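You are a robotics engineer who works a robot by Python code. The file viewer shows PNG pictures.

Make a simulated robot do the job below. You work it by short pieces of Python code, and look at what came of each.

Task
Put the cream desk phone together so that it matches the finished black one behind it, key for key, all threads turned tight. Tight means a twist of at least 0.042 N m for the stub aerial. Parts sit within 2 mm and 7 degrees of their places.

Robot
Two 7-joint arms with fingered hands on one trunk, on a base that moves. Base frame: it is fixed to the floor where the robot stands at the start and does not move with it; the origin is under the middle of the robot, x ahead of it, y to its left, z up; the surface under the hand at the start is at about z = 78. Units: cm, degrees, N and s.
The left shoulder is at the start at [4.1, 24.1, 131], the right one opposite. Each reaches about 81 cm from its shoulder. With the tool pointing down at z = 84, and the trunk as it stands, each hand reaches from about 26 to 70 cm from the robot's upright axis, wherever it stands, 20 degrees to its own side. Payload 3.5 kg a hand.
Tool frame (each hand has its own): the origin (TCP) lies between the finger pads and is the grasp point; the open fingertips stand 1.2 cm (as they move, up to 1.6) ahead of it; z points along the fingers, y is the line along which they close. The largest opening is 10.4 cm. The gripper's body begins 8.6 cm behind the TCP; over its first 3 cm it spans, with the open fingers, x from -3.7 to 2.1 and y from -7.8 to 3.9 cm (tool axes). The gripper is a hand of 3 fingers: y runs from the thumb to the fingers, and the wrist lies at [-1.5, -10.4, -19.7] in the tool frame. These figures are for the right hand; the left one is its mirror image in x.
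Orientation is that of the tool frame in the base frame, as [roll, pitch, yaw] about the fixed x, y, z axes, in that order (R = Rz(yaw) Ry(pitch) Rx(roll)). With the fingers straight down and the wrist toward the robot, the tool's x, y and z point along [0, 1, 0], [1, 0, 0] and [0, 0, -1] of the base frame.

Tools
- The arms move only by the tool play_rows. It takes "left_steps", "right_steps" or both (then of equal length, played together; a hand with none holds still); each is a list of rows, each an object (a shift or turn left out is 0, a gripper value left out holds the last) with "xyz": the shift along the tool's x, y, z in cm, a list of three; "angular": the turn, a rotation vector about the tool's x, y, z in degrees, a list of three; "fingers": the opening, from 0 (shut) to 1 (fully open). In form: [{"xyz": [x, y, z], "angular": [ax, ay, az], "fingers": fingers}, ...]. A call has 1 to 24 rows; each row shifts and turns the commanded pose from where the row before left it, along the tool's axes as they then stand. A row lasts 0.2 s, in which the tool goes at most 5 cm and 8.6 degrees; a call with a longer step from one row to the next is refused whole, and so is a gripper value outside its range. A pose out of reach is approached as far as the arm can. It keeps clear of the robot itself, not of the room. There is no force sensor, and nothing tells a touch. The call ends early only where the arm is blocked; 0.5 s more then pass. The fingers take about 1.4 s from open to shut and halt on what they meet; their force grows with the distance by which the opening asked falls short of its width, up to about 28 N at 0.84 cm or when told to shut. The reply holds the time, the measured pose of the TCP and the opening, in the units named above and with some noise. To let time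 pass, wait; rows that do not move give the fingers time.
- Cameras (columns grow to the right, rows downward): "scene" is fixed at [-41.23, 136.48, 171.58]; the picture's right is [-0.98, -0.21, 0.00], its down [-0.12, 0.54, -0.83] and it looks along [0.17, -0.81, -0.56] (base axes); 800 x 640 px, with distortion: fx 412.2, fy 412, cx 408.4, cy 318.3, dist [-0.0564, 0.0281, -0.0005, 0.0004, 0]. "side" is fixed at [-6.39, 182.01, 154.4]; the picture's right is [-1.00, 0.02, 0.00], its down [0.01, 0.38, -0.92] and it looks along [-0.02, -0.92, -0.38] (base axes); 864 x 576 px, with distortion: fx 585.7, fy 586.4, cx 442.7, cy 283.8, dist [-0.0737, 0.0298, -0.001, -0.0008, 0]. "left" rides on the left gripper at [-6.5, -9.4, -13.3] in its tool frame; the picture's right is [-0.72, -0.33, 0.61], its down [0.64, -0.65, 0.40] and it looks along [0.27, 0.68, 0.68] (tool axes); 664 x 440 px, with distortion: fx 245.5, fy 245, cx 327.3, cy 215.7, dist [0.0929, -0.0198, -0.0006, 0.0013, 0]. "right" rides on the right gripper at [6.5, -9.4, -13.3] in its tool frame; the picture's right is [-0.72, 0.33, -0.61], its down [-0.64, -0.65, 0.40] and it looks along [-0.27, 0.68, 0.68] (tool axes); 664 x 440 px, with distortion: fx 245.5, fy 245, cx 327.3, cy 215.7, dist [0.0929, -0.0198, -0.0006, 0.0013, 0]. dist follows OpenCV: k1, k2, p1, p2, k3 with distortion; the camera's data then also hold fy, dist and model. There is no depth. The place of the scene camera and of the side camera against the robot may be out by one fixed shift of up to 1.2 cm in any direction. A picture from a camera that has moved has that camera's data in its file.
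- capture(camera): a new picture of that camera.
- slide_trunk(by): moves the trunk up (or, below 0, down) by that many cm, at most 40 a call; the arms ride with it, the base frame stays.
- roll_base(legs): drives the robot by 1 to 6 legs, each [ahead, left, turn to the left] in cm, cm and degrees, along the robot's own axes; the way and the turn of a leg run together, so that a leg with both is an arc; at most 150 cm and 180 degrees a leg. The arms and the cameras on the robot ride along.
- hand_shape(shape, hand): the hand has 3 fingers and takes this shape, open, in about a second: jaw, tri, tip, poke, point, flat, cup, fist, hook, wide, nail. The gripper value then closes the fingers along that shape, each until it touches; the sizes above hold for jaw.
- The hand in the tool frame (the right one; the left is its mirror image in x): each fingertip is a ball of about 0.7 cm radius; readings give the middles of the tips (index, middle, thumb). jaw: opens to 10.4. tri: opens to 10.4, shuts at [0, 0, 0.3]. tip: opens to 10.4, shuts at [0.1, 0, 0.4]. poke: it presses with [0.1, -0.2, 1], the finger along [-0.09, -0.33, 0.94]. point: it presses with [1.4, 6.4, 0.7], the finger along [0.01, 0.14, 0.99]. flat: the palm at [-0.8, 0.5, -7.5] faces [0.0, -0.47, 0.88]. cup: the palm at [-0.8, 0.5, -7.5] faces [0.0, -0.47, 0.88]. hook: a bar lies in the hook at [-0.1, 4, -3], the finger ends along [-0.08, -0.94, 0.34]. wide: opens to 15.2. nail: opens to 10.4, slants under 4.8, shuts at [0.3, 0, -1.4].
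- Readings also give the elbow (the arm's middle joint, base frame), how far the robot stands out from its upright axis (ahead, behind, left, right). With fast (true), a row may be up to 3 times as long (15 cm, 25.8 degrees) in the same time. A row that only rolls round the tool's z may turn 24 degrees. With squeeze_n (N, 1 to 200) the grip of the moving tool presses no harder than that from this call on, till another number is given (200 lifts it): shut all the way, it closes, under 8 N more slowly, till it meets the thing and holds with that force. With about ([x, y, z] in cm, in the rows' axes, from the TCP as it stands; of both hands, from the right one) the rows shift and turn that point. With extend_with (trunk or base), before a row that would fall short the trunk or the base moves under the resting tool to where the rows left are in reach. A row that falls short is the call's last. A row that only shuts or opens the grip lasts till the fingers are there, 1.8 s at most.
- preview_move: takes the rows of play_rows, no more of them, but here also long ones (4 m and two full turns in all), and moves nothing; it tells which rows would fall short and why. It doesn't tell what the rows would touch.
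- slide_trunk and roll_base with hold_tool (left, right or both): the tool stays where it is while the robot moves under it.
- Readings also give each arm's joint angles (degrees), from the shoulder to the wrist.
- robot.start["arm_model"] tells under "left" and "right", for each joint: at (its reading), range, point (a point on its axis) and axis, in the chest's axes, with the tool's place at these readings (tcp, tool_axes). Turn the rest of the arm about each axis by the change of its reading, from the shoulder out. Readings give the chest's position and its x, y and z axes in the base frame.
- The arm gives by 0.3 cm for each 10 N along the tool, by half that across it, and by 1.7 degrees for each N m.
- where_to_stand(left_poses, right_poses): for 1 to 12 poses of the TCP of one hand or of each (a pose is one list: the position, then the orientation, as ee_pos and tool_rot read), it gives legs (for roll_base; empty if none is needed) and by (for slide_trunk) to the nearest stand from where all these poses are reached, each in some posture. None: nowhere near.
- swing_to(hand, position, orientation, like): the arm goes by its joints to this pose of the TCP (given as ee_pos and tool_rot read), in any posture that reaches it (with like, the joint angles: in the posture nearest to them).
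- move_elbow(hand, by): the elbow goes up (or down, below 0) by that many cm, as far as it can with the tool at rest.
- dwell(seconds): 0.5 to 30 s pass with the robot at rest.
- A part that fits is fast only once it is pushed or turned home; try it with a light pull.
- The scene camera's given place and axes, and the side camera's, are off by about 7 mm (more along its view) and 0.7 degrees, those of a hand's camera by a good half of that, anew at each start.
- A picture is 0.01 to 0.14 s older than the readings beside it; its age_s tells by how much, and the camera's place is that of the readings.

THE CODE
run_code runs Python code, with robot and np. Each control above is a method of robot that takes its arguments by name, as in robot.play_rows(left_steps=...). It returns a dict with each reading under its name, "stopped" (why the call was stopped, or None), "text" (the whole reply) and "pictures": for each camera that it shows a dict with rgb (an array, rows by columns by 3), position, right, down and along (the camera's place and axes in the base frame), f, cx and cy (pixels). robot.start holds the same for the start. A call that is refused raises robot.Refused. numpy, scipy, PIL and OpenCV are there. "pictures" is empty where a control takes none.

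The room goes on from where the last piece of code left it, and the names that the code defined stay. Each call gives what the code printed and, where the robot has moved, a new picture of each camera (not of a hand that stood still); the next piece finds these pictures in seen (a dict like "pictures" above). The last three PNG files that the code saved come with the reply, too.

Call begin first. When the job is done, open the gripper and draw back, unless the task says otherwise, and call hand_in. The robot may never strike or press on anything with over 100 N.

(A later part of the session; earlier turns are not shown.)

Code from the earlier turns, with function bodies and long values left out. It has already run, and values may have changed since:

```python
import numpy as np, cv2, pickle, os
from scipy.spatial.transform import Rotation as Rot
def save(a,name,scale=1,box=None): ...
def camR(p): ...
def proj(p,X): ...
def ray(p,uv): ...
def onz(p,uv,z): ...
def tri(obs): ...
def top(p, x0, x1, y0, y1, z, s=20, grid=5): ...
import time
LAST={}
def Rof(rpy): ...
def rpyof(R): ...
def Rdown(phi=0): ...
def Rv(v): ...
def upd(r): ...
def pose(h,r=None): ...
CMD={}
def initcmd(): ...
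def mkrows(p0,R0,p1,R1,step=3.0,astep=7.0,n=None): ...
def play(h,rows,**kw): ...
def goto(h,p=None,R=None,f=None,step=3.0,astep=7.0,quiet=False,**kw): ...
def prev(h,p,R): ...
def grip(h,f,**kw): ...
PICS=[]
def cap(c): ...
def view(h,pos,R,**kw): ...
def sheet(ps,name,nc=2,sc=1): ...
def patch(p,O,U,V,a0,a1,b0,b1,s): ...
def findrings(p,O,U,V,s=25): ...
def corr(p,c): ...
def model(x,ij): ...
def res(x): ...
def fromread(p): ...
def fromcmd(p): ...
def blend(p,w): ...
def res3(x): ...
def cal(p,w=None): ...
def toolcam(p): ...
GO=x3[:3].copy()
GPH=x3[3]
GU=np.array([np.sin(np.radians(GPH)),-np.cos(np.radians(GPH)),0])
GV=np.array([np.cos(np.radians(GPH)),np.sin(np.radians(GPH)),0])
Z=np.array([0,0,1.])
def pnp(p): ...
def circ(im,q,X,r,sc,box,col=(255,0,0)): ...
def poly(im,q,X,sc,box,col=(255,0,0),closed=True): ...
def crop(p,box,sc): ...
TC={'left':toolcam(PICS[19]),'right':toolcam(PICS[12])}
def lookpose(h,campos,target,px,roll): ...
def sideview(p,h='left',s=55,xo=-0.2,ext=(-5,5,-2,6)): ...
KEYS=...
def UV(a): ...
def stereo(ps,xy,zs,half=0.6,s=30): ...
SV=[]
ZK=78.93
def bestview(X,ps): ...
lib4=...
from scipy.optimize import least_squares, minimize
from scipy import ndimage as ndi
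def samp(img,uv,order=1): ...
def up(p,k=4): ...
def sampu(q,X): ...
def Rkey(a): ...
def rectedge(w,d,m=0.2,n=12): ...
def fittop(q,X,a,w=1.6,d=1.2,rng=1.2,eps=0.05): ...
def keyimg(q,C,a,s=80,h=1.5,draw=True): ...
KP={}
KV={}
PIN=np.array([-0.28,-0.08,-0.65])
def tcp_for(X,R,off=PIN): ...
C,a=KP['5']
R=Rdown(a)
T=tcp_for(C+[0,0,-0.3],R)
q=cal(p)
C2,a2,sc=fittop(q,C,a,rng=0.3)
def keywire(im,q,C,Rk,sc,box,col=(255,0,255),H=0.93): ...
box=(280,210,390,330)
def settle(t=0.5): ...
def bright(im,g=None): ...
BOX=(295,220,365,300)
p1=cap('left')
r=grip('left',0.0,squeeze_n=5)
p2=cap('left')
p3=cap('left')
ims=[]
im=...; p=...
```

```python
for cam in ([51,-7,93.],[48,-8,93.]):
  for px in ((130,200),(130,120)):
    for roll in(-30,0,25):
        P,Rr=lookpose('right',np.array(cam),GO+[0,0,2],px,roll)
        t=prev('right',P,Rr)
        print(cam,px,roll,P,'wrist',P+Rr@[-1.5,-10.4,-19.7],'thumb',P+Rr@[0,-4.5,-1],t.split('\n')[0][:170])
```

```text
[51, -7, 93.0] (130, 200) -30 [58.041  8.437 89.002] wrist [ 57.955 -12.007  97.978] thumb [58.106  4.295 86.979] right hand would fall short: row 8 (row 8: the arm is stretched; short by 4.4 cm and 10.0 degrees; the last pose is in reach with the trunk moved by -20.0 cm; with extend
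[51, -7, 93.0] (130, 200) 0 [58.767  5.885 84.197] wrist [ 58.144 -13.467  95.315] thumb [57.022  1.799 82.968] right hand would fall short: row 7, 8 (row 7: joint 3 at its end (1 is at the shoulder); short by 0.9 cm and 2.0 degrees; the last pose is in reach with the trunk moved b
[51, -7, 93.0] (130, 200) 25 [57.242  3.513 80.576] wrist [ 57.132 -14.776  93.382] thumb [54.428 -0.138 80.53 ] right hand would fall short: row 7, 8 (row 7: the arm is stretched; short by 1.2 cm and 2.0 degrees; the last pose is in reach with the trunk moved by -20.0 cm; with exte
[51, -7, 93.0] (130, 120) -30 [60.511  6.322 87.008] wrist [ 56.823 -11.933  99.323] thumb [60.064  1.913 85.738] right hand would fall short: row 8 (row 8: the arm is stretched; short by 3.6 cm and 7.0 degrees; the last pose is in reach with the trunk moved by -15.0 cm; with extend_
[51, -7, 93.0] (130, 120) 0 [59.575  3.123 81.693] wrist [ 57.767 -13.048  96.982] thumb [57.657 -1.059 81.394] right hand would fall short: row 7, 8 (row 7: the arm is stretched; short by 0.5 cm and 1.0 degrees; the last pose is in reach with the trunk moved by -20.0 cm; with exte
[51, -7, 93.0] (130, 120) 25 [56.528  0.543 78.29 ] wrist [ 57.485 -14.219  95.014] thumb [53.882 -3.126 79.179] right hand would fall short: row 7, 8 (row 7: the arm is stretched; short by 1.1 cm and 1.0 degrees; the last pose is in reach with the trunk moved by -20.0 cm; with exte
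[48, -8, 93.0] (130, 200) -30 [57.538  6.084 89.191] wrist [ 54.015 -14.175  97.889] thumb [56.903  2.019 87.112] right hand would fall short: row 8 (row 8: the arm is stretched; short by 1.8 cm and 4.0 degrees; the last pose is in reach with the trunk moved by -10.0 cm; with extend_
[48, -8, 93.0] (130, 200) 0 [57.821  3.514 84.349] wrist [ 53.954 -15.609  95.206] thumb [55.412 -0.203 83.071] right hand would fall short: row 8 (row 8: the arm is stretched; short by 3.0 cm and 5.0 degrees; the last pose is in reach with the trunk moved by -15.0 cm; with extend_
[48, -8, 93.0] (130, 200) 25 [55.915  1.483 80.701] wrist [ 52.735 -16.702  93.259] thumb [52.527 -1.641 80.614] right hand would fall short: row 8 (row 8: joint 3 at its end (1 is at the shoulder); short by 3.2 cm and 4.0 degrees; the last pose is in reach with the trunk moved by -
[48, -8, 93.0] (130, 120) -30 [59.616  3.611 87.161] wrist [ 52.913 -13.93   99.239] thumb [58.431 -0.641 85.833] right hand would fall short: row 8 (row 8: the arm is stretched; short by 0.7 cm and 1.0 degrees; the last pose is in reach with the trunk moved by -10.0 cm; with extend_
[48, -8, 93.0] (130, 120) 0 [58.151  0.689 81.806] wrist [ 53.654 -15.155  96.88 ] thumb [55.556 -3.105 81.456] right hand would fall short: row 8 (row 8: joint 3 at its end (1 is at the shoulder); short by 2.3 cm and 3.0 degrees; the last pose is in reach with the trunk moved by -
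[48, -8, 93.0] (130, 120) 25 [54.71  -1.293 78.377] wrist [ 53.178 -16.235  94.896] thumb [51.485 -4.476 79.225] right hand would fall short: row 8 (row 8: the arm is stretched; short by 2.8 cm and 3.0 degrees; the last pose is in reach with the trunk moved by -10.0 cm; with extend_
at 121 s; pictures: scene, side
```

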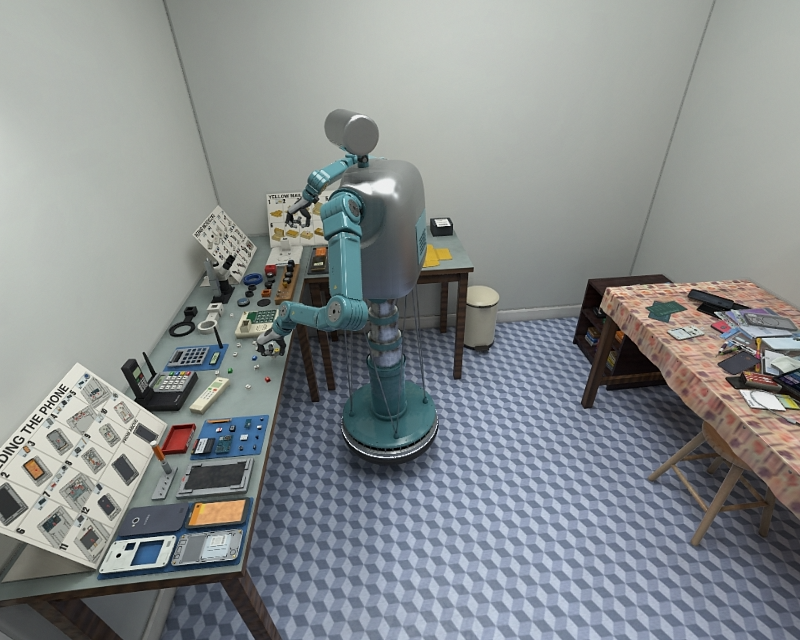

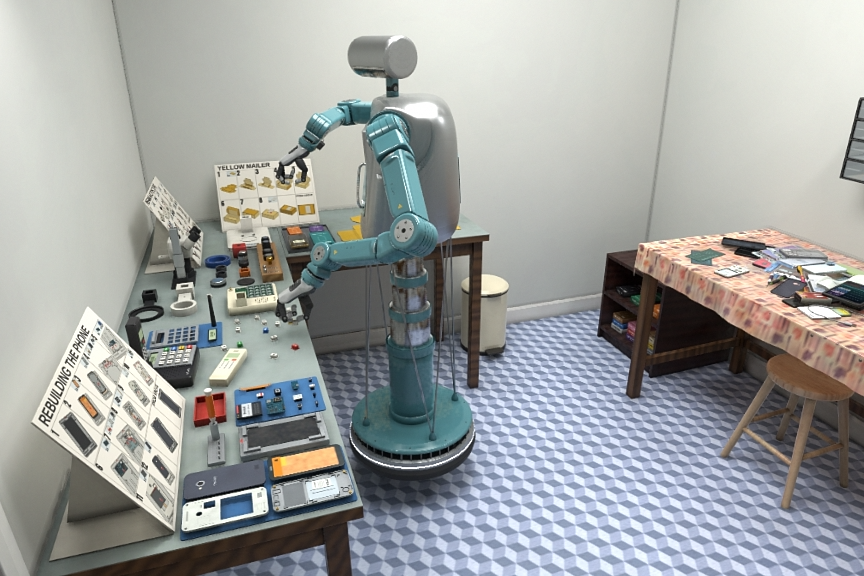

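```python
goto('left',[39,30,85],Rdown(15),step=1.5)
r=upd(robot.roll_base(legs=[[3,0,17]],hold_tool='both')); print(r['text'])
r=upd(robot.slide_trunk(by=-5,hold_tool='both')); print(r['text'])
print(CMD)
```

```text
left at [38.91 29.85 85.17] err [-0.09 -0.15  0.17] [ 0.2 -0.  -0.4] gap 0.72 t 123.1
t: 124.4
left_ee_pos: [38.97, 30.05, 85.07]
left_tool_rot: [179.9, -0.3, 104.7]
left_finger_gap: 0.72
left_shape: nail
left_fingertips: [[-0.42, 0.98, -1.29], [0.82, -0.27, -5.72], [-0.28, -1.45, -1.51]]
left_joint angles: [0.8, 36.4, -25.5, 113.5, 3.5, -67.3, 49.5]
left_elbow: [3.88, 41.21, 105.97]
right_ee_pos: [40.12, -18.07, 108.04]
right_tool_rot: [180.0, 0.1, 99.9]
right_finger_gap: 1.63
right_shape: nail
right_fingertips: [[0.21, 1.42, -1.41], [-0.93, -0.38, -4.72], [0.17, -1.64, -1.5]]
right_joint angles: [87.5, 64.2, -92.3, 142.9, 46.4, -77.7, 77.5]
right_elbow: [23.28, -48.32, 129.3]
trunk travel left (down, up): [-40.5, 34.9]
robot x, y, heading: [0.76, -0.06, 3.6]
stands out: [45.6, 24.0, 48.5, 56.0]
chest position: [2.84, 0.13, 131.17]
chest axes: [[0.9961, 0.0656, -0.0587], [-0.0657, 0.9978, 0.0001], [0.0586, 0.0038, 0.9983]]
cut short: leg 1
t: 125.5
left_ee_pos: [38.87, 29.85, 85.15]
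left_tool_rot: [179.9, -0.2, 104.7]
left_finger_gap: 0.72
left_shape: nail
left_fingertips: [[-0.42, 0.98, -1.29], [0.82, -0.27, -5.72], [-0.28, -1.45, -1.51]]
left_joint angles: [1.2, 37.6, -24.3, 117.7, 5.0, -70.9, 49.3]
left_elbow: [4.0, 42.09, 104.16]
right_ee_pos: [40.14, -18.06, 107.97]
right_tool_rot: [-180.0, 0.1, 100.0]
right_finger_gap: 1.63
right_shape: nail
right_fingertips: [[0.21, 1.42, -1.41], [-0.93, -0.38, -4.72], [0.17, -1.64, -1.5]]
right_joint angles: [90.8, 64.6, -90.0, 143.9, 51.0, -79.5, 76.7]
right_elbow: [23.9, -48.74, 127.93]
right hand out of reach, approached as far as the arm can: row 1
trunk travel left (down, up): [-38.5, 36.9]
robot x, y, heading: [0.76, -0.06, 3.6]
stands out: [45.7, 24.0, 49.0, 56.0]
chest position: [3.21, 0.16, 129.03]
chest axes: [[0.9954, 0.0655, -0.0696], [-0.0657, 0.9978, 0.0], [0.0694, 0.0046, 0.9976]]
{'left': (array([39., 30., 85.]), array([[-0.259,  0.966,  0.   ],
       [ 0.966,  0.259,  0.   ],
       [ 0.   ,  0.   , -1.   ]])), 'right': (array([ 40., -18., 108.]), array([[-0.174,  0.985,  0.   ],
       [ 0.985,  0.174,  0.   ],
       [ 0.   ,  0.   , -1.   ]]))}
at 126 s; pictures: scene, left, side
```

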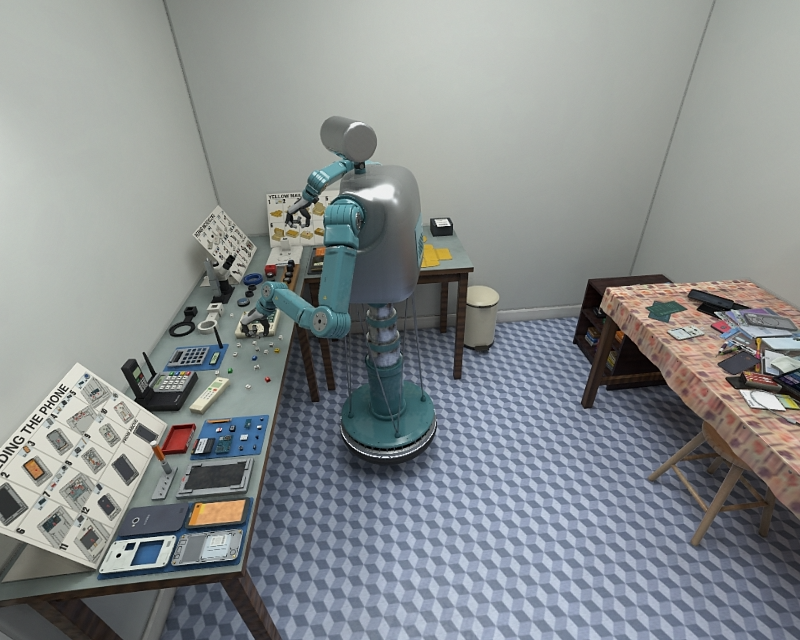

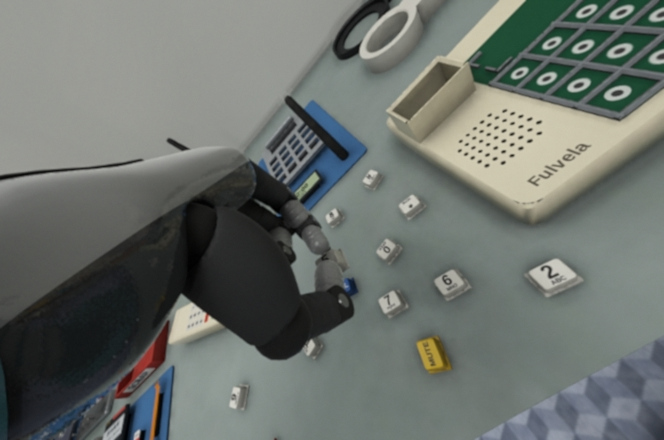

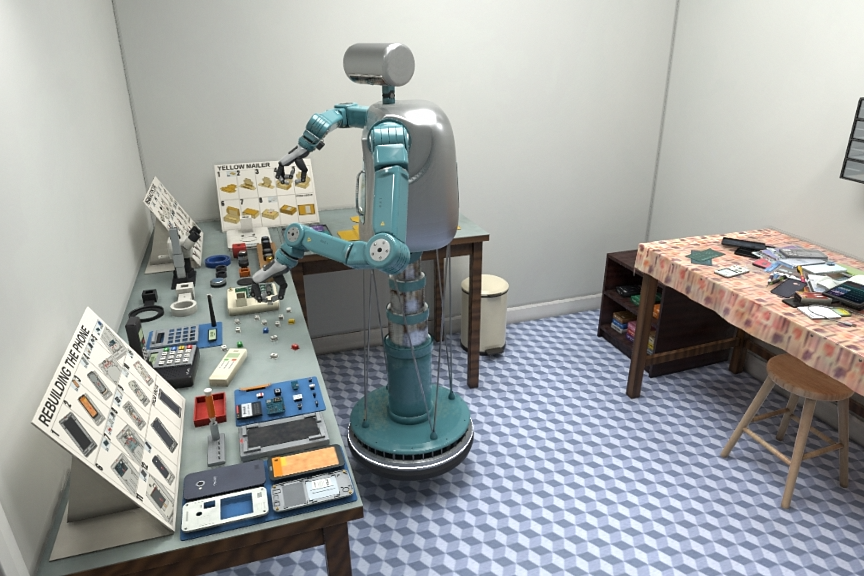

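```python
goto('right',[47,-4,102],Rdown(45))
r=upd(robot.roll_base(legs=[[2.2,0,13.4]],hold_tool='both')); print(r['stopped'],r['robot x, y, heading'],r['left_ee_pos'],r['right_ee_pos'],r['text'].split('\n')[-1])
r=upd(robot.slide_trunk(by=-3,hold_tool='both')); print(r['text'])
for cam in ([51,-7,93.],[49,-7,92.]):
  for px in ((130,200),(130,130)):
    for roll in(-45,-30,-15):
        P,Rr=lookpose('right',np.array(cam),GO+[0,0,2],px,roll)
        t=prev('right',P,Rr)
        print(cam,px,roll,P,'wrist',P+Rr@[-1.5,-10.4,-19.7],'thumb',P+Rr@[0,-4.5,-1],t.split('\n')[0][:130])
```

```text
right at [ 47.2   -4.   101.75] err [ 0.2   0.   -0.25] [-0.2  0.2 -0.3] gap 1.63 t 127.3
None [2.86, 0.49, 17.4] [39.08, 29.84, 85.01] [47.21, -4.15, 101.84] chest axes: [[0.953, 0.2944, -0.0709], [-0.2952, 0.9554, -0.0001], [0.0677, 0.021, 0.9975]]
t: 131.0
left_ee_pos: [39.06, 29.83, 85.02]
left_tool_rot: [180.0, -0.3, 104.9]
left_finger_gap: 0.6
left_shape: nail
left_fingertips: [[-0.28, 0.84, -1.28], [0.82, -0.27, -5.72], [-0.21, -1.44, -1.37]]
left_joint angles: [14.0, 28.3, -34.0, 117.1, 5.8, -77.8, 39.6]
left_elbow: [3.19, 39.21, 99.39]
right_ee_pos: [47.21, -4.16, 101.93]
right_tool_rot: [180.0, 0.1, 134.8]
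right_finger_gap: 1.63
right_shape: nail
right_fingertips: [[0.21, 1.42, -1.41], [-0.93, -0.38, -4.72], [0.17, -1.64, -1.5]]
right_joint angles: [88.1, 61.9, -92.3, 134.8, 52.6, -61.9, 53.8]
right_elbow: [37.98, -40.45, 124.1]
trunk travel left (down, up): [-35.4, 40.1]
robot x, y, heading: [2.85, 0.49, 17.4]
stands out: [48.5, 24.0, 44.2, 55.4]
chest position: [5.86, 1.27, 126.18]
chest axes: [[0.9519, 0.2938, -0.0871], [-0.2949, 0.9555, 0.0], [0.0833, 0.0257, 0.9962]]
[51, -7, 93.0] (130, 200) -45 [56.671  9.386 91.213] wrist [ 57.291 -11.439  99.24 ] thumb [57.716  5.415 89.116] every row is in reach
[51, -7, 93.0] (130, 200) -30 [58.041  8.437 89.002] wrist [ 57.955 -12.007  97.978] thumb [58.106  4.295 86.979] every row is in reach
[51, -7, 93.0] (130, 200) -15 [58.756  7.243 86.609] wrist [ 58.246 -12.698  96.639] thumb [57.869  3.062 84.882] every row is in reach
[51, -7, 93.0] (130, 130) -45 [59.43   7.937 89.892] wrist [ 56.069 -11.598 100.168] thumb [59.921  3.627 88.332] every row is in reach
[51, -7, 93.0] (130, 130) -30 [60.239  6.597 87.204] wrist [ 56.963 -11.973  99.159] thumb [59.849  2.21  85.844] every row is in reach
[51, -7, 93.0] (130, 130) -15 [60.258  5.072 84.492] wrist [ 57.556 -12.495  98.004] thumb [59.051  0.729 83.526] every row is in reach
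[49, -7, 92.0] (130, 200) -45 [56.436  8.716 90.753] wrist [ 54.786 -12.328  98.029] thumb [57.029  4.733 88.508] every row is in reach
[49, -7, 92.0] (130, 200) -30 [57.685  7.703 88.499] wrist [ 55.379 -12.918  96.743] thumb [57.285  3.655 86.33 ] every row is in reach
[49, -7, 92.0] (130, 200) -15 [58.254  6.525 86.06 ] wrist [ 55.587 -13.589  95.379] thumb [56.906  2.532 84.192] every row is in reach
[49, -7, 92.0] (130, 130) -45 [59.014  7.021 89.36 ] wrist [ 53.558 -12.384  98.961] thumb [59.021  2.743 87.644] every row is in reach
[49, -7, 92.0] (130, 130) -30 [59.66   5.698 86.62 ] wrist [ 54.402 -12.818  97.932] thumb [58.784  1.433 85.108] every row is in reach
[49, -7, 92.0] (130, 130) -15 [59.501  4.28  83.855] wrist [ 54.929 -13.361  96.755] thumb [57.818  0.134 82.745] every row is in reach
at 131 s; pictures: scene, right, side
```

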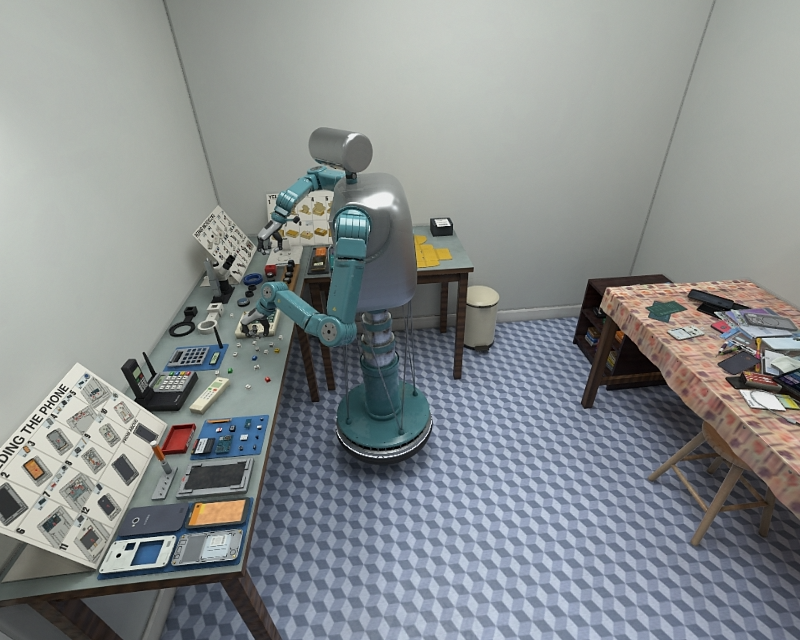

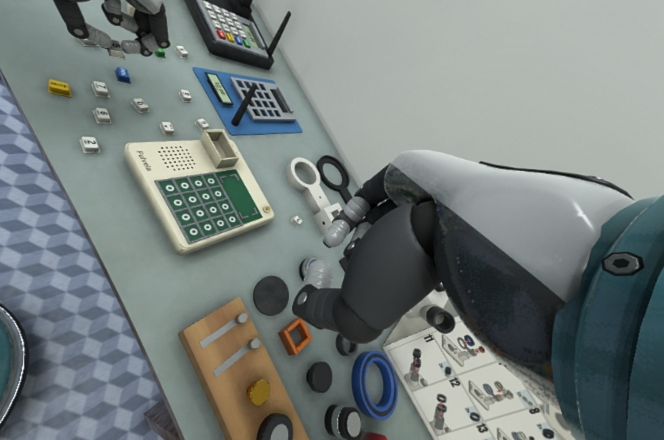

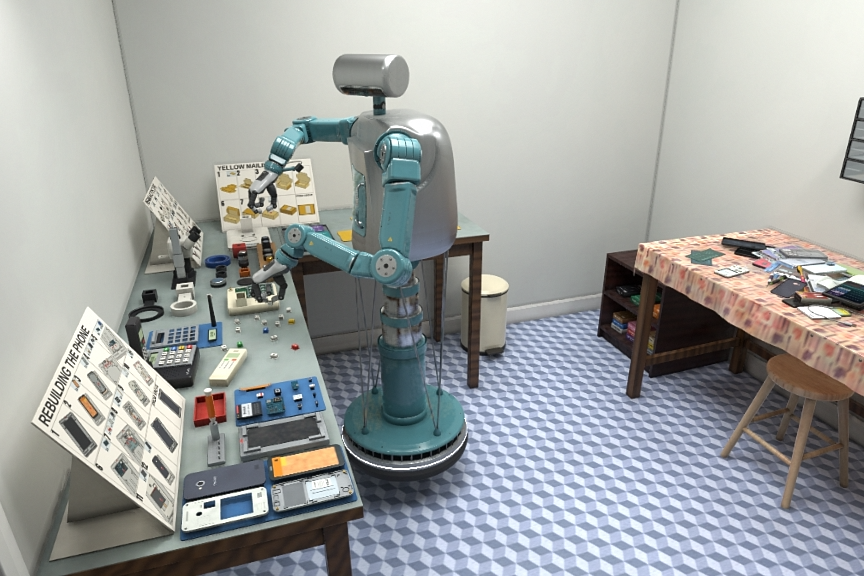

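```python
a_,b_=cal(PICS[11]),cal(PICS[25])
for u,v in (((403,128),(374,67)),((430,141),(407,41)),((412,42),(314,32))): print(tri([(a_,u),(b_,v)]))
save(np.hstack([crop(PICS[11],(280,20,480,200),4),crop(PICS[25],(270,10,470,190),4)]),'a.png')
pr=cap('right'); pl=cap('left')
q=pnp(pr); print(q['position']-cal(pr)['position'], np.degrees(Rot.from_matrix(camR(q)@camR(cal(pr)).T).as_rotvec()))
save(bright(crop(pl,BOX,8)),'b.png')
```

```text
(array([76.189, -9.613, 92.247]), [array([ 2.4, -1. ]), array([-0.4,  2.9])])
(array([68.742, -9.381, 96.173]), [array([ 3.6, -1.3]), array([-1. ,  4.5])])
(array([75.33 , -1.066, 99.779]), [array([ 2.4, -1.2]), array([-0.2,  2.8])])
[ 0.038 -0.093  0.051] [-0.005 -0.107 -0.114]
at 131 s; pictures: a.png, b.png
```

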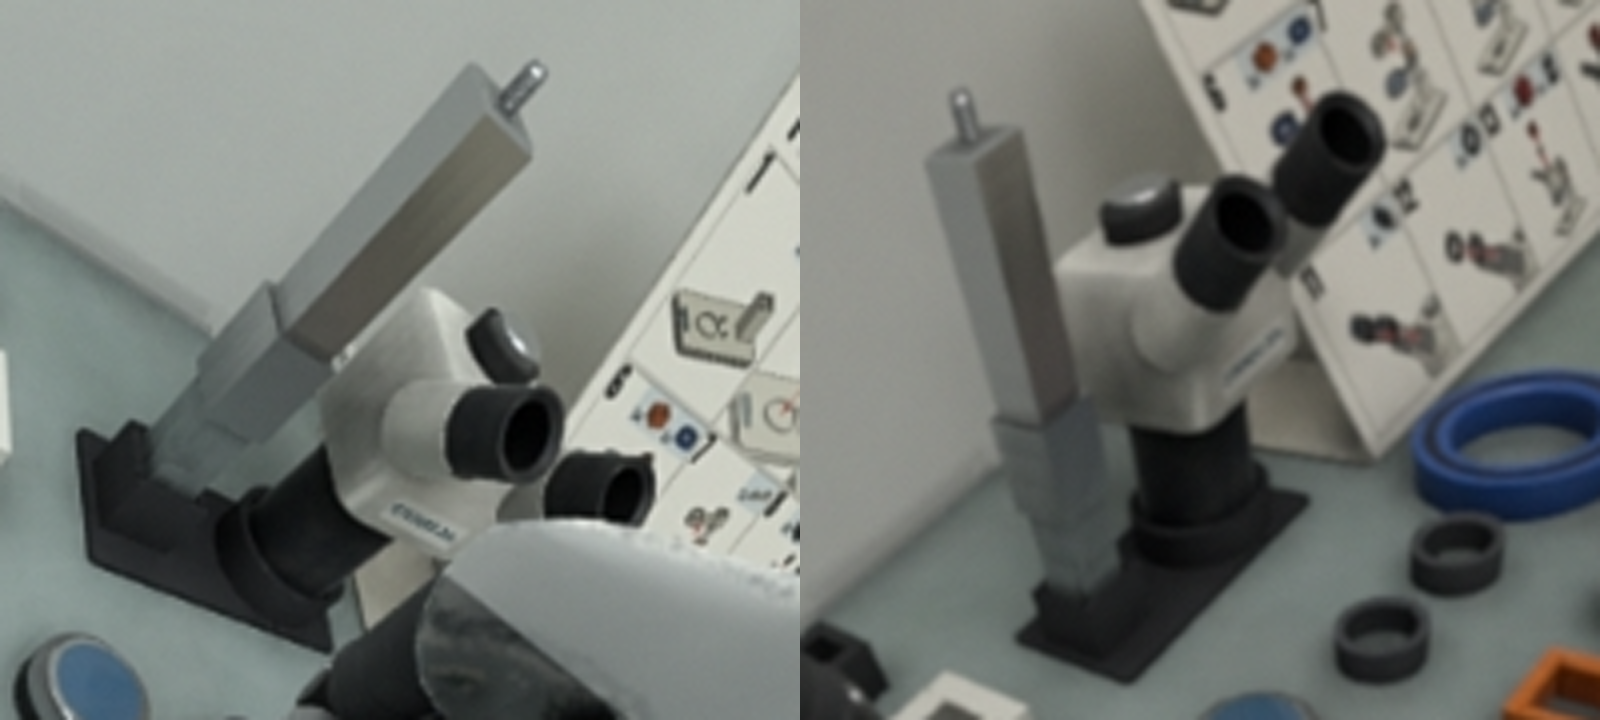

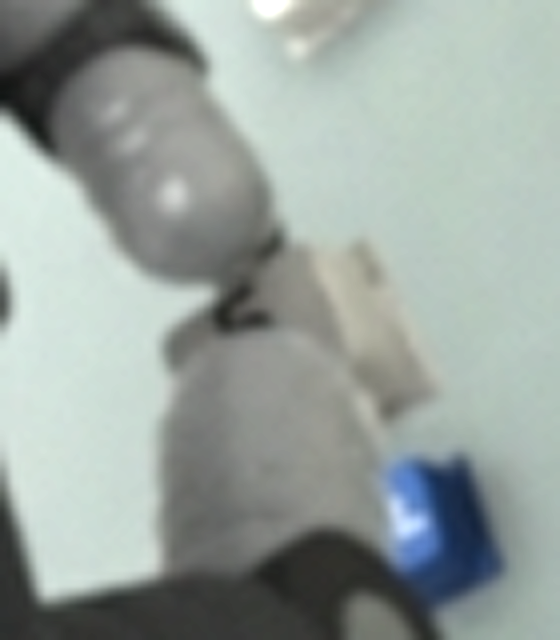

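```python
OP,OR=lookpose('right',np.array([50,-7.5,92.5]),GO+[0,0,2],(130,150),-28); print(OP)
goto('right',OP+[-2,-2,6],OR); goto('right',OP,OR,step=1.5)
def well(r,c): return GO+(c-1.5)*2.3*GU+(1.5-r)*1.9*GV
RP=Rdown(GPH)
goto('left',[40,24,88],RP,step=1.5); goto('left',tcp_for(well(1,1)+[0,0,5],RP),RP,step=1.5); settle()
pr=cap('right'); pl=cap('left'); print(LAST['left_finger_gap'],LAST['left_fingertips'])
qr=pnp(pr); ql=pnp(pl)
for q,p in((qr,pr),(ql,pl)): print(q['position']-cal(p)['position'], np.degrees(Rot.from_matrix(camR(q)@camR(cal(p)).T).as_rotvec()))
def handpose(ql,h='left'):
    R=camR(ql)@camR(TC[h]).T; return ql['position']-R@TC[h]['position'],R
HP,HR=handpose(ql); print(HP-CMD['left'][0])
def gridim(q,O,U,V,ext,s):
    im=patch(q,O,U,V,*ext,s)[0]
    for a in np.arange(np.ceil(ext[0]*2)/2,ext[1],.5):
        for b in np.arange(np.ceil(ext[2]*2)/2,ext[3],.5): cv2.drawMarker(im,(int((a-ext[0])*s),int((ext[3]-b)*s)),(255,0,0) if a or b else (0,0,255),0,5 if a or b else 15,1)
    return im
save(gridim(qr,HP+HR@[-0.8,0,0],HR[:,1],-HR[:,2],(-3,3,-1.5,3),160),'a.png')
```

```text
[59.521  6.076 87.125]
right at [57.79  3.92 93.04] err [ 0.27 -0.16 -0.09] [-0.1 -0.2 -0.1] gap 1.63 t 133.1
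right at [59.78  5.85 87.21] err [ 0.26 -0.23  0.08] [-0.1 -0.1 -0.1] gap 1.63 t 134.4
left at [40.01 23.79 87.98] err [ 0.01 -0.21 -0.02] [ 0.5  0.1 -0.1] gap 0.61 t 135.8
left at [47.63 12.12 85.3 ] err [-0.08 -0.21 -0.1 ] [ 0.5  0.2 -0.2] gap 0.66 t 138.2
0.67 [[-0.42, 0.81, -1.47], [0.82, -0.27, -5.72], [-0.32, -1.24, -1.53]]
[ 0.207 -0.142 -0.022] [-0.017 -0.134 -0.071]
[-0.033 -0.123 -0.079] [ 0.193  0.081 -0.06 ]
[-0.097 -0.146 -0.093]
at 139 s; pictures: scene, right, left, side, a.png
```

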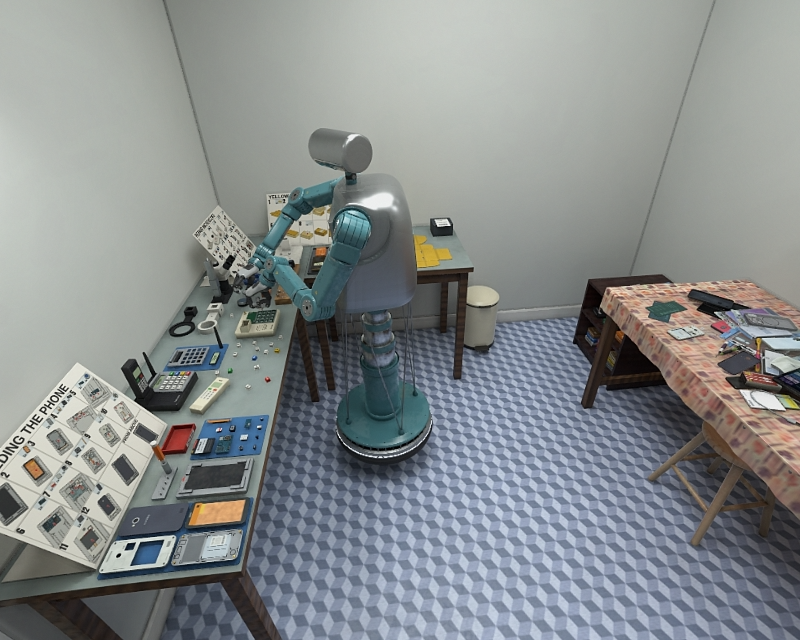

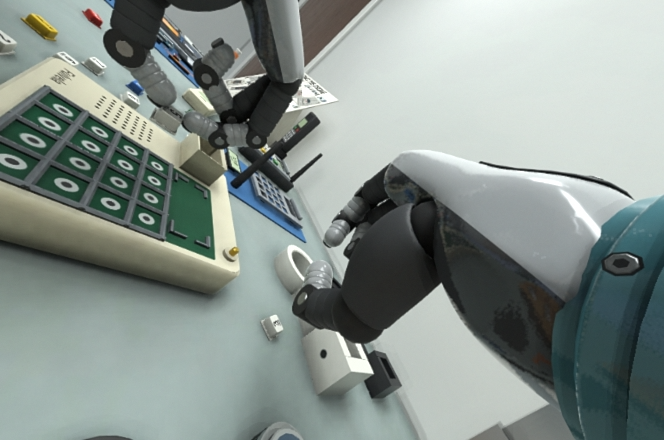

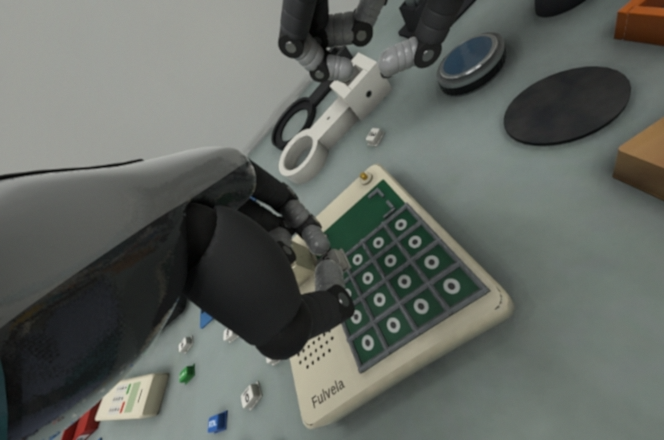

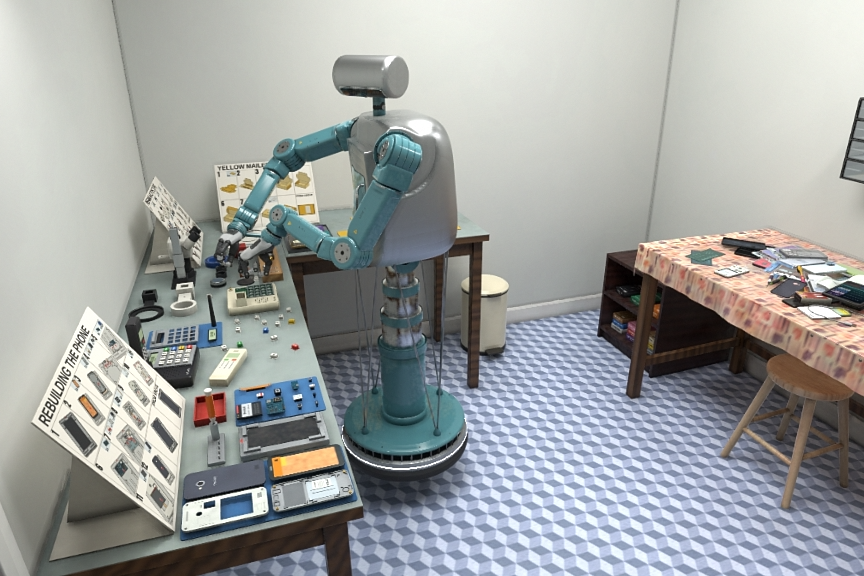

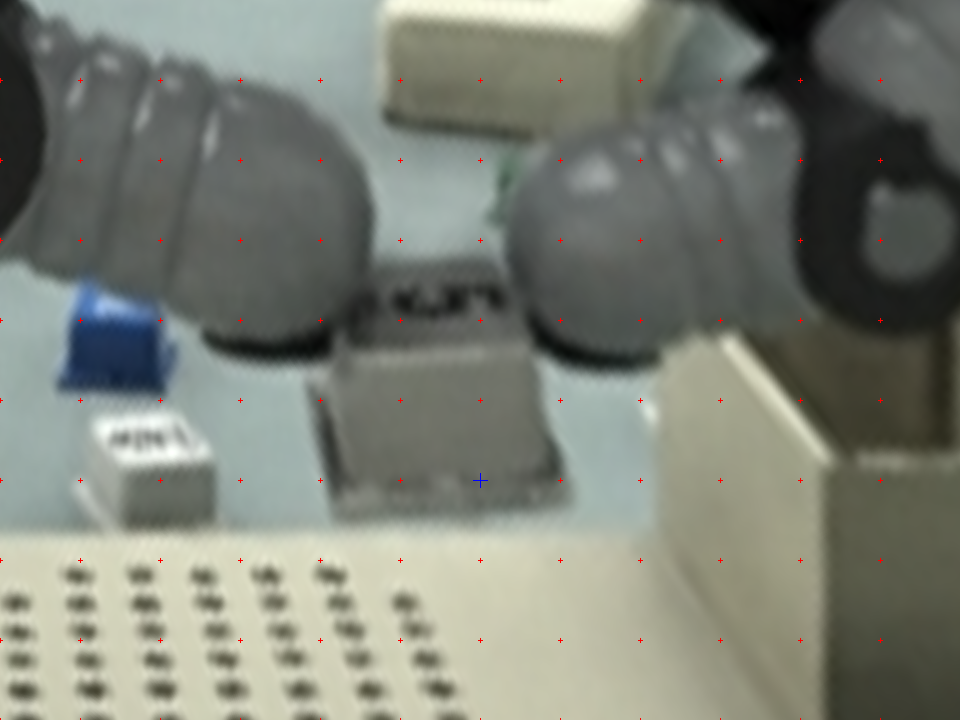

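```python
save(gridim(qr,GO+4.75*GU,GV,Z,(-4.5,4.5,-1,1.5),170),'b.png')
# rib crest positions and height from many views
def ribprof(q,axis,z):
    if axis=='u':
        im=patch(q,GO+[0,0,z],GU,GV,-5.2,5.2,-3.5,3.5,50)[0].astype(float); t=-5.2+(np.arange(im.shape[1])+.5)/50
        v=3.5-(np.arange(im.shape[0])+.5)/50; m=np.abs(np.abs((v/1.9)%1-.5)-.3)<0.05
        return t,(im[m][...,0]/im[m][...,1]).mean(0)
    im=patch(q,GO+[0,0,z],GU,GV,-4.3,4.3,-4.4,4.4,50)[0].astype(float); t=4.4-(np.arange(im.shape[0])+.5)/50
    u=-4.3+(np.arange(im.shape[1])+.5)/50; m=np.abs(np.abs((u/2.3)%1-.5)-.3)<0.05
    return t,(im[:,m][...,0]/im[:,m][...,1]).mean(1)
for i in (9,10,11,12,13,15,16,19,20,22):
    q=pnp(PICS[i]); d=q['position']-GO; out=[]
    for ax,pt in(('u',2.3),('v',1.9)):
        t,y=ribprof(q,ax,0)
        for k in(-1,0,1):
            m=np.abs(t-k*pt)<0.45; yy=y[m]; th=(yy.max()+yy.min())/2; tt=t[m][yy>th]; out.append('%.2f..%.2f'%(tt.min()-k*pt,tt.max()-k*pt))
    print(i,'tan u %.2f v %.2f'%(d@GU/d[2],d@GV/d[2]),out)
```

```text
9 tan u -0.02 v -0.14 ['-0.13..0.23', '-0.13..0.25', '-0.13..0.25', '-0.25..0.13', '-0.25..0.13', '-0.25..0.15']
10 tan u -0.01 v -0.24 ['-0.13..0.23', '-0.13..0.25', '-0.13..0.25', '-0.25..0.13', '-0.23..0.15', '-0.23..0.17']
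11 tan u -0.07 v -0.26 ['-0.13..0.25', '-0.11..0.25', '-0.11..0.27', '-0.25..0.13', '-0.25..0.15', '-0.23..0.17']
12 tan u 0.01 v -0.22 ['-0.15..0.23', '-0.13..0.23', '-0.11..0.25', '-0.25..0.13', '-0.25..0.15', '-0.23..0.15']
13 tan u -0.01 v -0.51 ['-0.15..0.25', '-0.15..0.25', '-0.13..0.27', '-0.23..0.19', '-0.23..0.19', '-0.23..0.21']
15 tan u -0.01 v -0.75 ['-0.15..0.25', '-0.13..0.25', '-0.13..0.27', '-0.21..0.21', '-0.21..0.23', '-0.21..0.25']
16 tan u -0.00 v -0.06 ['-0.15..0.25', '-0.13..0.25', '-0.13..0.25', '-0.25..0.11', '-0.27..0.13', '-0.27..0.13']
19 tan u -0.17 v -0.29 ['-0.15..0.27', '-0.13..0.29', '-0.13..0.29', '-0.25..0.15', '-0.25..0.17', '-0.25..0.19']
20 tan u -0.14 v -0.27 ['-0.15..0.27', '-0.13..0.27', '-0.13..0.29', '-0.27..0.15', '-0.27..0.17', '-0.27..0.19']
22 tan u 0.10 v -0.12 ['-0.15..0.23', '-0.15..0.23', '-0.13..0.25', '-0.27..0.13', '-0.27..0.13', '-0.25..0.15']
at 139 s; pictures: b.png
```

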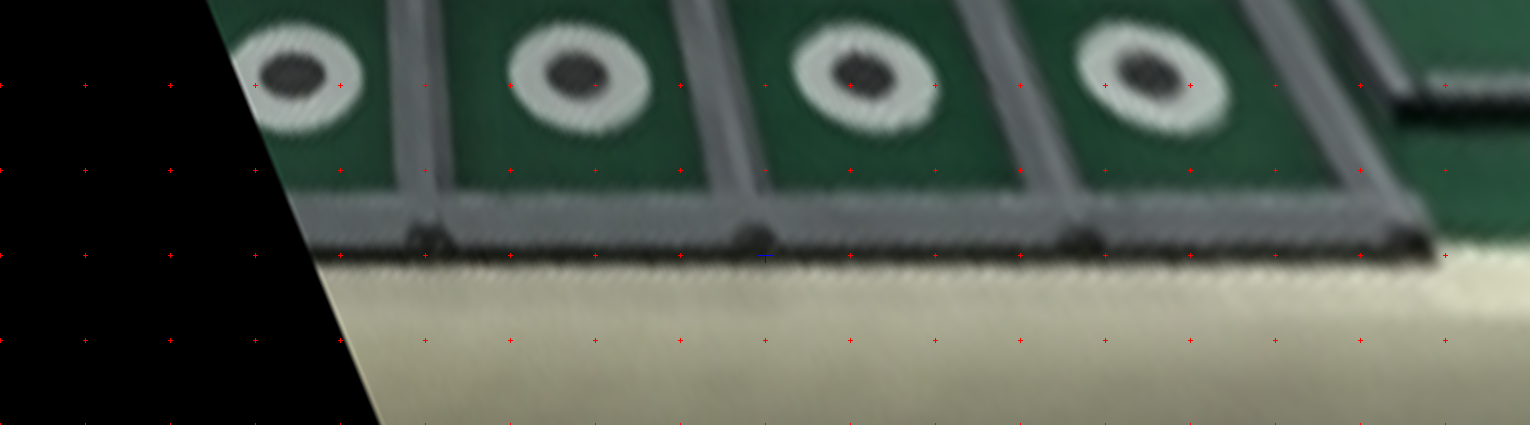

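```python
lib5=r'''
KH=1.0; KF=0.12
def well(r,c): return GO+((c-1.5)*2.3+0.055)*GU+((1.5-r)*1.9-0.065)*GV
def keyedges():
    P=[];T=[];K=[]
    def add(a,b,n,k):
        a=np.array(a,float);b=np.array(b,float)
        for t in np.linspace(0,1,n): P.append(a+(b-a)*t);T.append((b-a)/np.linalg.norm(b-a));K.append(k)
    for s_ in(-1,1):
        add([-.6,s_*.6,0],[.6,s_*.6,0],10,0); add([s_*.8,-.4,0],[s_*.8,.4,0],8,0)
        add([-.85,s_*.75,-KH],[.85,s_*.75,-KH],12,1); add([s_*.95,-.65,-KH],[s_*.95,.65,-KH],10,1)
        add([-.85,s_*.75,-KH+KF],[.85,s_*.75,-KH+KF],12,2); add([s_*.95,-.65,-KH+KF],[s_*.95,.65,-KH+KF],10,2)
    return np.array(P),np.array(T),np.array(K)
KE=keyedges()
def hitbox(o,P,lo,hi):
    d=o-P
    with np.errstate(divide='ignore',invalid='ignore'):
        t1=(lo-P)/d;t2=(hi-P)/d
    tn=np.minimum(t1,t2).max(1);tf=np.maximum(t1,t2).min(1)
    return (tf>np.maximum(tn,0))
def hitcaps(o,P,caps):
    d=o-P; L=np.linalg.norm(d,axis=1,keepdims=True); d=d/L; out=np.zeros(len(P),bool)
    for A,B,r in caps:
        for t in np.linspace(0,1,8):
            c=A+(B-A)*t-P; s_=np.maximum((c*d).sum(1),0); out|=np.linalg.norm(c-s_[:,None]*d,axis=1)<r
    return out
def fingercaps(HP,HR,tips):
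    i=np.array(tips[0]);t=np.array(tips[2])
    W=lambda v:HP+HR@v
    return [(W(i),W(i+[0,1.7,-.3]),0.8),(W(t),W(t+[0,-2.6,-.7]),0.95)]
def visedges(q,C,Rk,caps,others=()):
    P,T,K=KE; o=Rk.T@(q['position']-C)
    v=~hitbox(o,P,np.array([-.78,-.58,-KH+.02]),np.array([.78,.58,-.02]))&~hitbox(o,P,np.array([-.93,-.73,-KH+.005]),np.array([.93,.73,-KH+KF-.005]))
    ax=np.where(np.abs(T[:,0])>.5,1,0); facing=(o[ax]-P[np.arange(len(P)),ax])*np.sign(P[np.arange(len(P)),ax])>0
    v&=~((K==2)&facing)&~((K==1)&~facing)
    P=P.copy();T=T.copy()
    # upright outline of the cap
    d=np.array([-o[1],o[0],0]);d/=np.linalg.norm(d); ex=[]
    for s_ in(-1,1):
        n=s_*d; c=np.array([np.sign(n[0])*.6,np.sign(n[1])*.4,0])+.2*n
        ex+=[c+[0,0,-z] for z in np.linspace(.1,.7,6)]
    P=np.vstack([P[v],ex]);T=np.vstack([T[v],np.tile([0,0,1.],(len(ex),1))])
    Wd=C+P@Rk.T; v=~hitcaps(q['position'],Wd,caps)
    for C2,R2 in others: v&=~hitbox(R2.T@(q['position']-C2),(Wd-C2)@R2,np.array([-.85,-.65,-KH]),np.array([.85,.65,.05]))
    uv=proj(q,Wd); v&=(uv[:,0]>3)&(uv[:,0]<660)&(uv[:,1]>3)&(uv[:,1]<436)
    return P[v],T[v]
def logup(q):
    if '_lg' not in q: q['_lg']=np.log(np.maximum(up(q),0)+12)
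    return q['_lg']
def edgescore(q,P,T,e):
    uv=proj(q,P); t=proj(q,P+.05*T)-uv; t/=np.linalg.norm(t,axis=1,keepdims=True); n=np.c_[-t[:,1],t[:,0]]
    L=logup(q); g=samp(L,(uv+e*n+.5)*4-.5)-samp(L,(uv-e*n+.5)*4-.5)
    g=np.linalg.norm(g,axis=1)/1.73
    return np.sqrt(g+.02)
def fitkey(qs,C0,R0,caps,sig=(.15,.15,.15,6,6,6),others=(),ntry=14,seed=0):
    rng=np.random.default_rng(seed); sig=np.array(sig,float)
    def ps(v): v=v*sig; return C0+R0@v[:3],R0@Rv(v[3:])
    def mk(v):
        C,R=ps(v); return [visedges(q,C,R,caps,others) for q in qs]
    def cost(v,E,e):
        C,R=ps(v)
        return -sum(edgescore(q,C+P@R.T,T@R.T,e).sum() for q,(P,T) in zip(qs,E) if len(P))+0.12*(v@v)
    E=mk(np.zeros(6)); S=rng.normal(size=(500,6)); S[0]=0
    cs=[cost(v,E,1.3) for v in S]; out=[]
    for i in np.argsort(cs)[:ntry//3]:
        v=minimize(cost,S[i],args=(E,1.0),method='Powell',options=dict(xtol=.03,ftol=1e-3,maxiter=4)).x; out.append((cost(v,E,.7),tuple(v)))
    v=np.array(min(out)[1]); E=mk(v)
    so=minimize(cost,v,args=(E,.7),method='Nelder-Mead',options=dict(initial_simplex=v+np.vstack([np.zeros(6),.25*np.eye(6)]),xatol=.01,fatol=1e-3))
    C,R=ps(so.x); return C,R,-so.fun/sum(len(P) for P,T in E)
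def showkey(qs,C,R,caps=(),others=(),size=520,half=1.9,extra=None):
    ims=[]
    for q in qs:
        d=C-q['position']; d/=np.linalg.norm(d); U=np.cross(d,[0,0,1.]); U/=np.linalg.norm(U); V=np.cross(U,d); O=C-[0,0,.5]
        s_=size/2/half; im=bright(patch(q,O,U,V,-half,half,-half,half,s_)[0])
        def px(X):
            r=X-q['position']; X=q['position']+r*(((O-q['position'])@d)/(r@d))[:,None]
            return np.c_[((X-O)@U+half)*s_,(half-(X-O)@V)*s_]
        P,T=visedges(q,C,R,caps,others)
        for u in px(C+P@R.T): cv2.circle(im,(int(u[0]),int(u[1])),1,(255,0,255),-1)
        if extra is not None: cv2.polylines(im,[px(extra).astype(np.int32)],True,(255,255,0),1)
        ims.append(im)
    return ims
def ang3(R,R0): return np.degrees(Rot.from_matrix(R0.T@R).as_rotvec())
'''
open('lib5.py','w').write(lib5); exec(lib5)
caps=fingercaps(HP,HR,LAST['left_fingertips'])
t0=time.time()
C,Rk,sc=fitkey([qr,ql],HP+HR@[-0.3,-0.25,-0.9],Rkey(GPH),caps); print(time.time()-t0,HR.T@(C-HP),ang3(Rk,Rkey(GPH)),sc)
sheet(showkey([qr,ql],C,Rk,caps,size=700),'a.png')
```

```text
2.7340433597564697 [-0.224 -0.243 -0.914] [ 5.085  0.269 -4.485] 0.5867503490260649
at 139 s; pictures: a.png
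```

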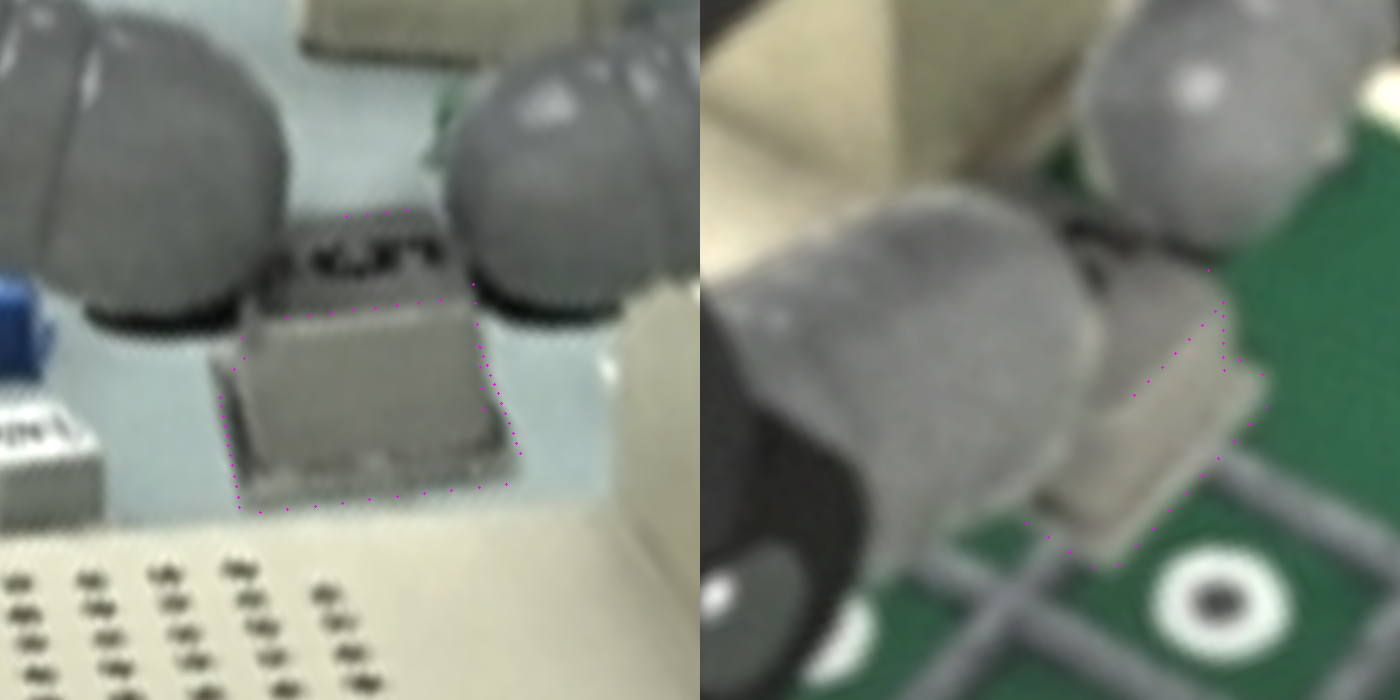

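```python
HOLD={'t':HR.T@(C-HP),'R':HR.T@Rk}
RG=Rkey(GPH)
def keyerr(C,Rk,W):
    b=C-Rk[:,2]*KH-W
    return np.array([b@GU,b@GV,b[2]]),ang3(Rk,RG)
def aim(C,Rk,W,h,tilt=0.,step=1.0):
    # shift and turn the hand so that the key's foot comes h above W
    foot=C-Rk[:,2]*KH; e=ang3(Rk,RG); dR=Rv(RG@(-e*[tilt,tilt,1]))
    P0,R0=CMD['left']
    return goto('left',W+[0,0,h]+dR@(P0-foot),dR@R0,step=step,quiet=True)
def measure(W,others=(),sig=(.06,.06,.06,2,2,2),name='a.png'):
    global qr,ql,HP,HR,C,Rk,caps
    settle(); pr=cap('right'); pl=cap('left'); qr=pnp(pr); ql=pnp(pl); HP,HR=handpose(ql)
    caps=fingercaps(HP,HR,LAST['left_fingertips'])
    C,Rk,sc=fitkey([qr,ql],HP+HR@HOLD['t'],HR@HOLD['R'],caps,sig=sig,others=others)
    print('in hand',HR.T@(C-HP),'err',*keyerr(C,Rk,W),'score %.2f'%sc,'hand-cmd',HP-CMD['left'][0],'gap',LAST['left_finger_gap'])
    c=np.array([[1,1],[1,-1],[-1,-1],[-1,1.]])
    return showkey([qr,ql],C,Rk,caps,others,extra=W+(c[:,:1]*.95*GU+c[:,1:]*.75*GV))
W=well(1,1)
aim(C,Rk,W,0.7); i1=measure(W)
aim(C,Rk,W,0.4); i2=measure(W)
sheet(i1+i2,'a.png')
```

```text
in hand [-0.249 -0.235 -0.915] err [-0.07   0.011  0.746] [3.513 0.801 1.17 ] score 0.63 hand-cmd [-0.085 -0.061 -0.046] gap 0.67
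in hand [-0.242 -0.242 -0.939] err [0.033 0.012 0.359] [3.782 0.937 0.053] score 0.66 hand-cmd [-0.06  -0.097 -0.113] gap 0.67
at 141 s; pictures: scene, left, side, a.png
```

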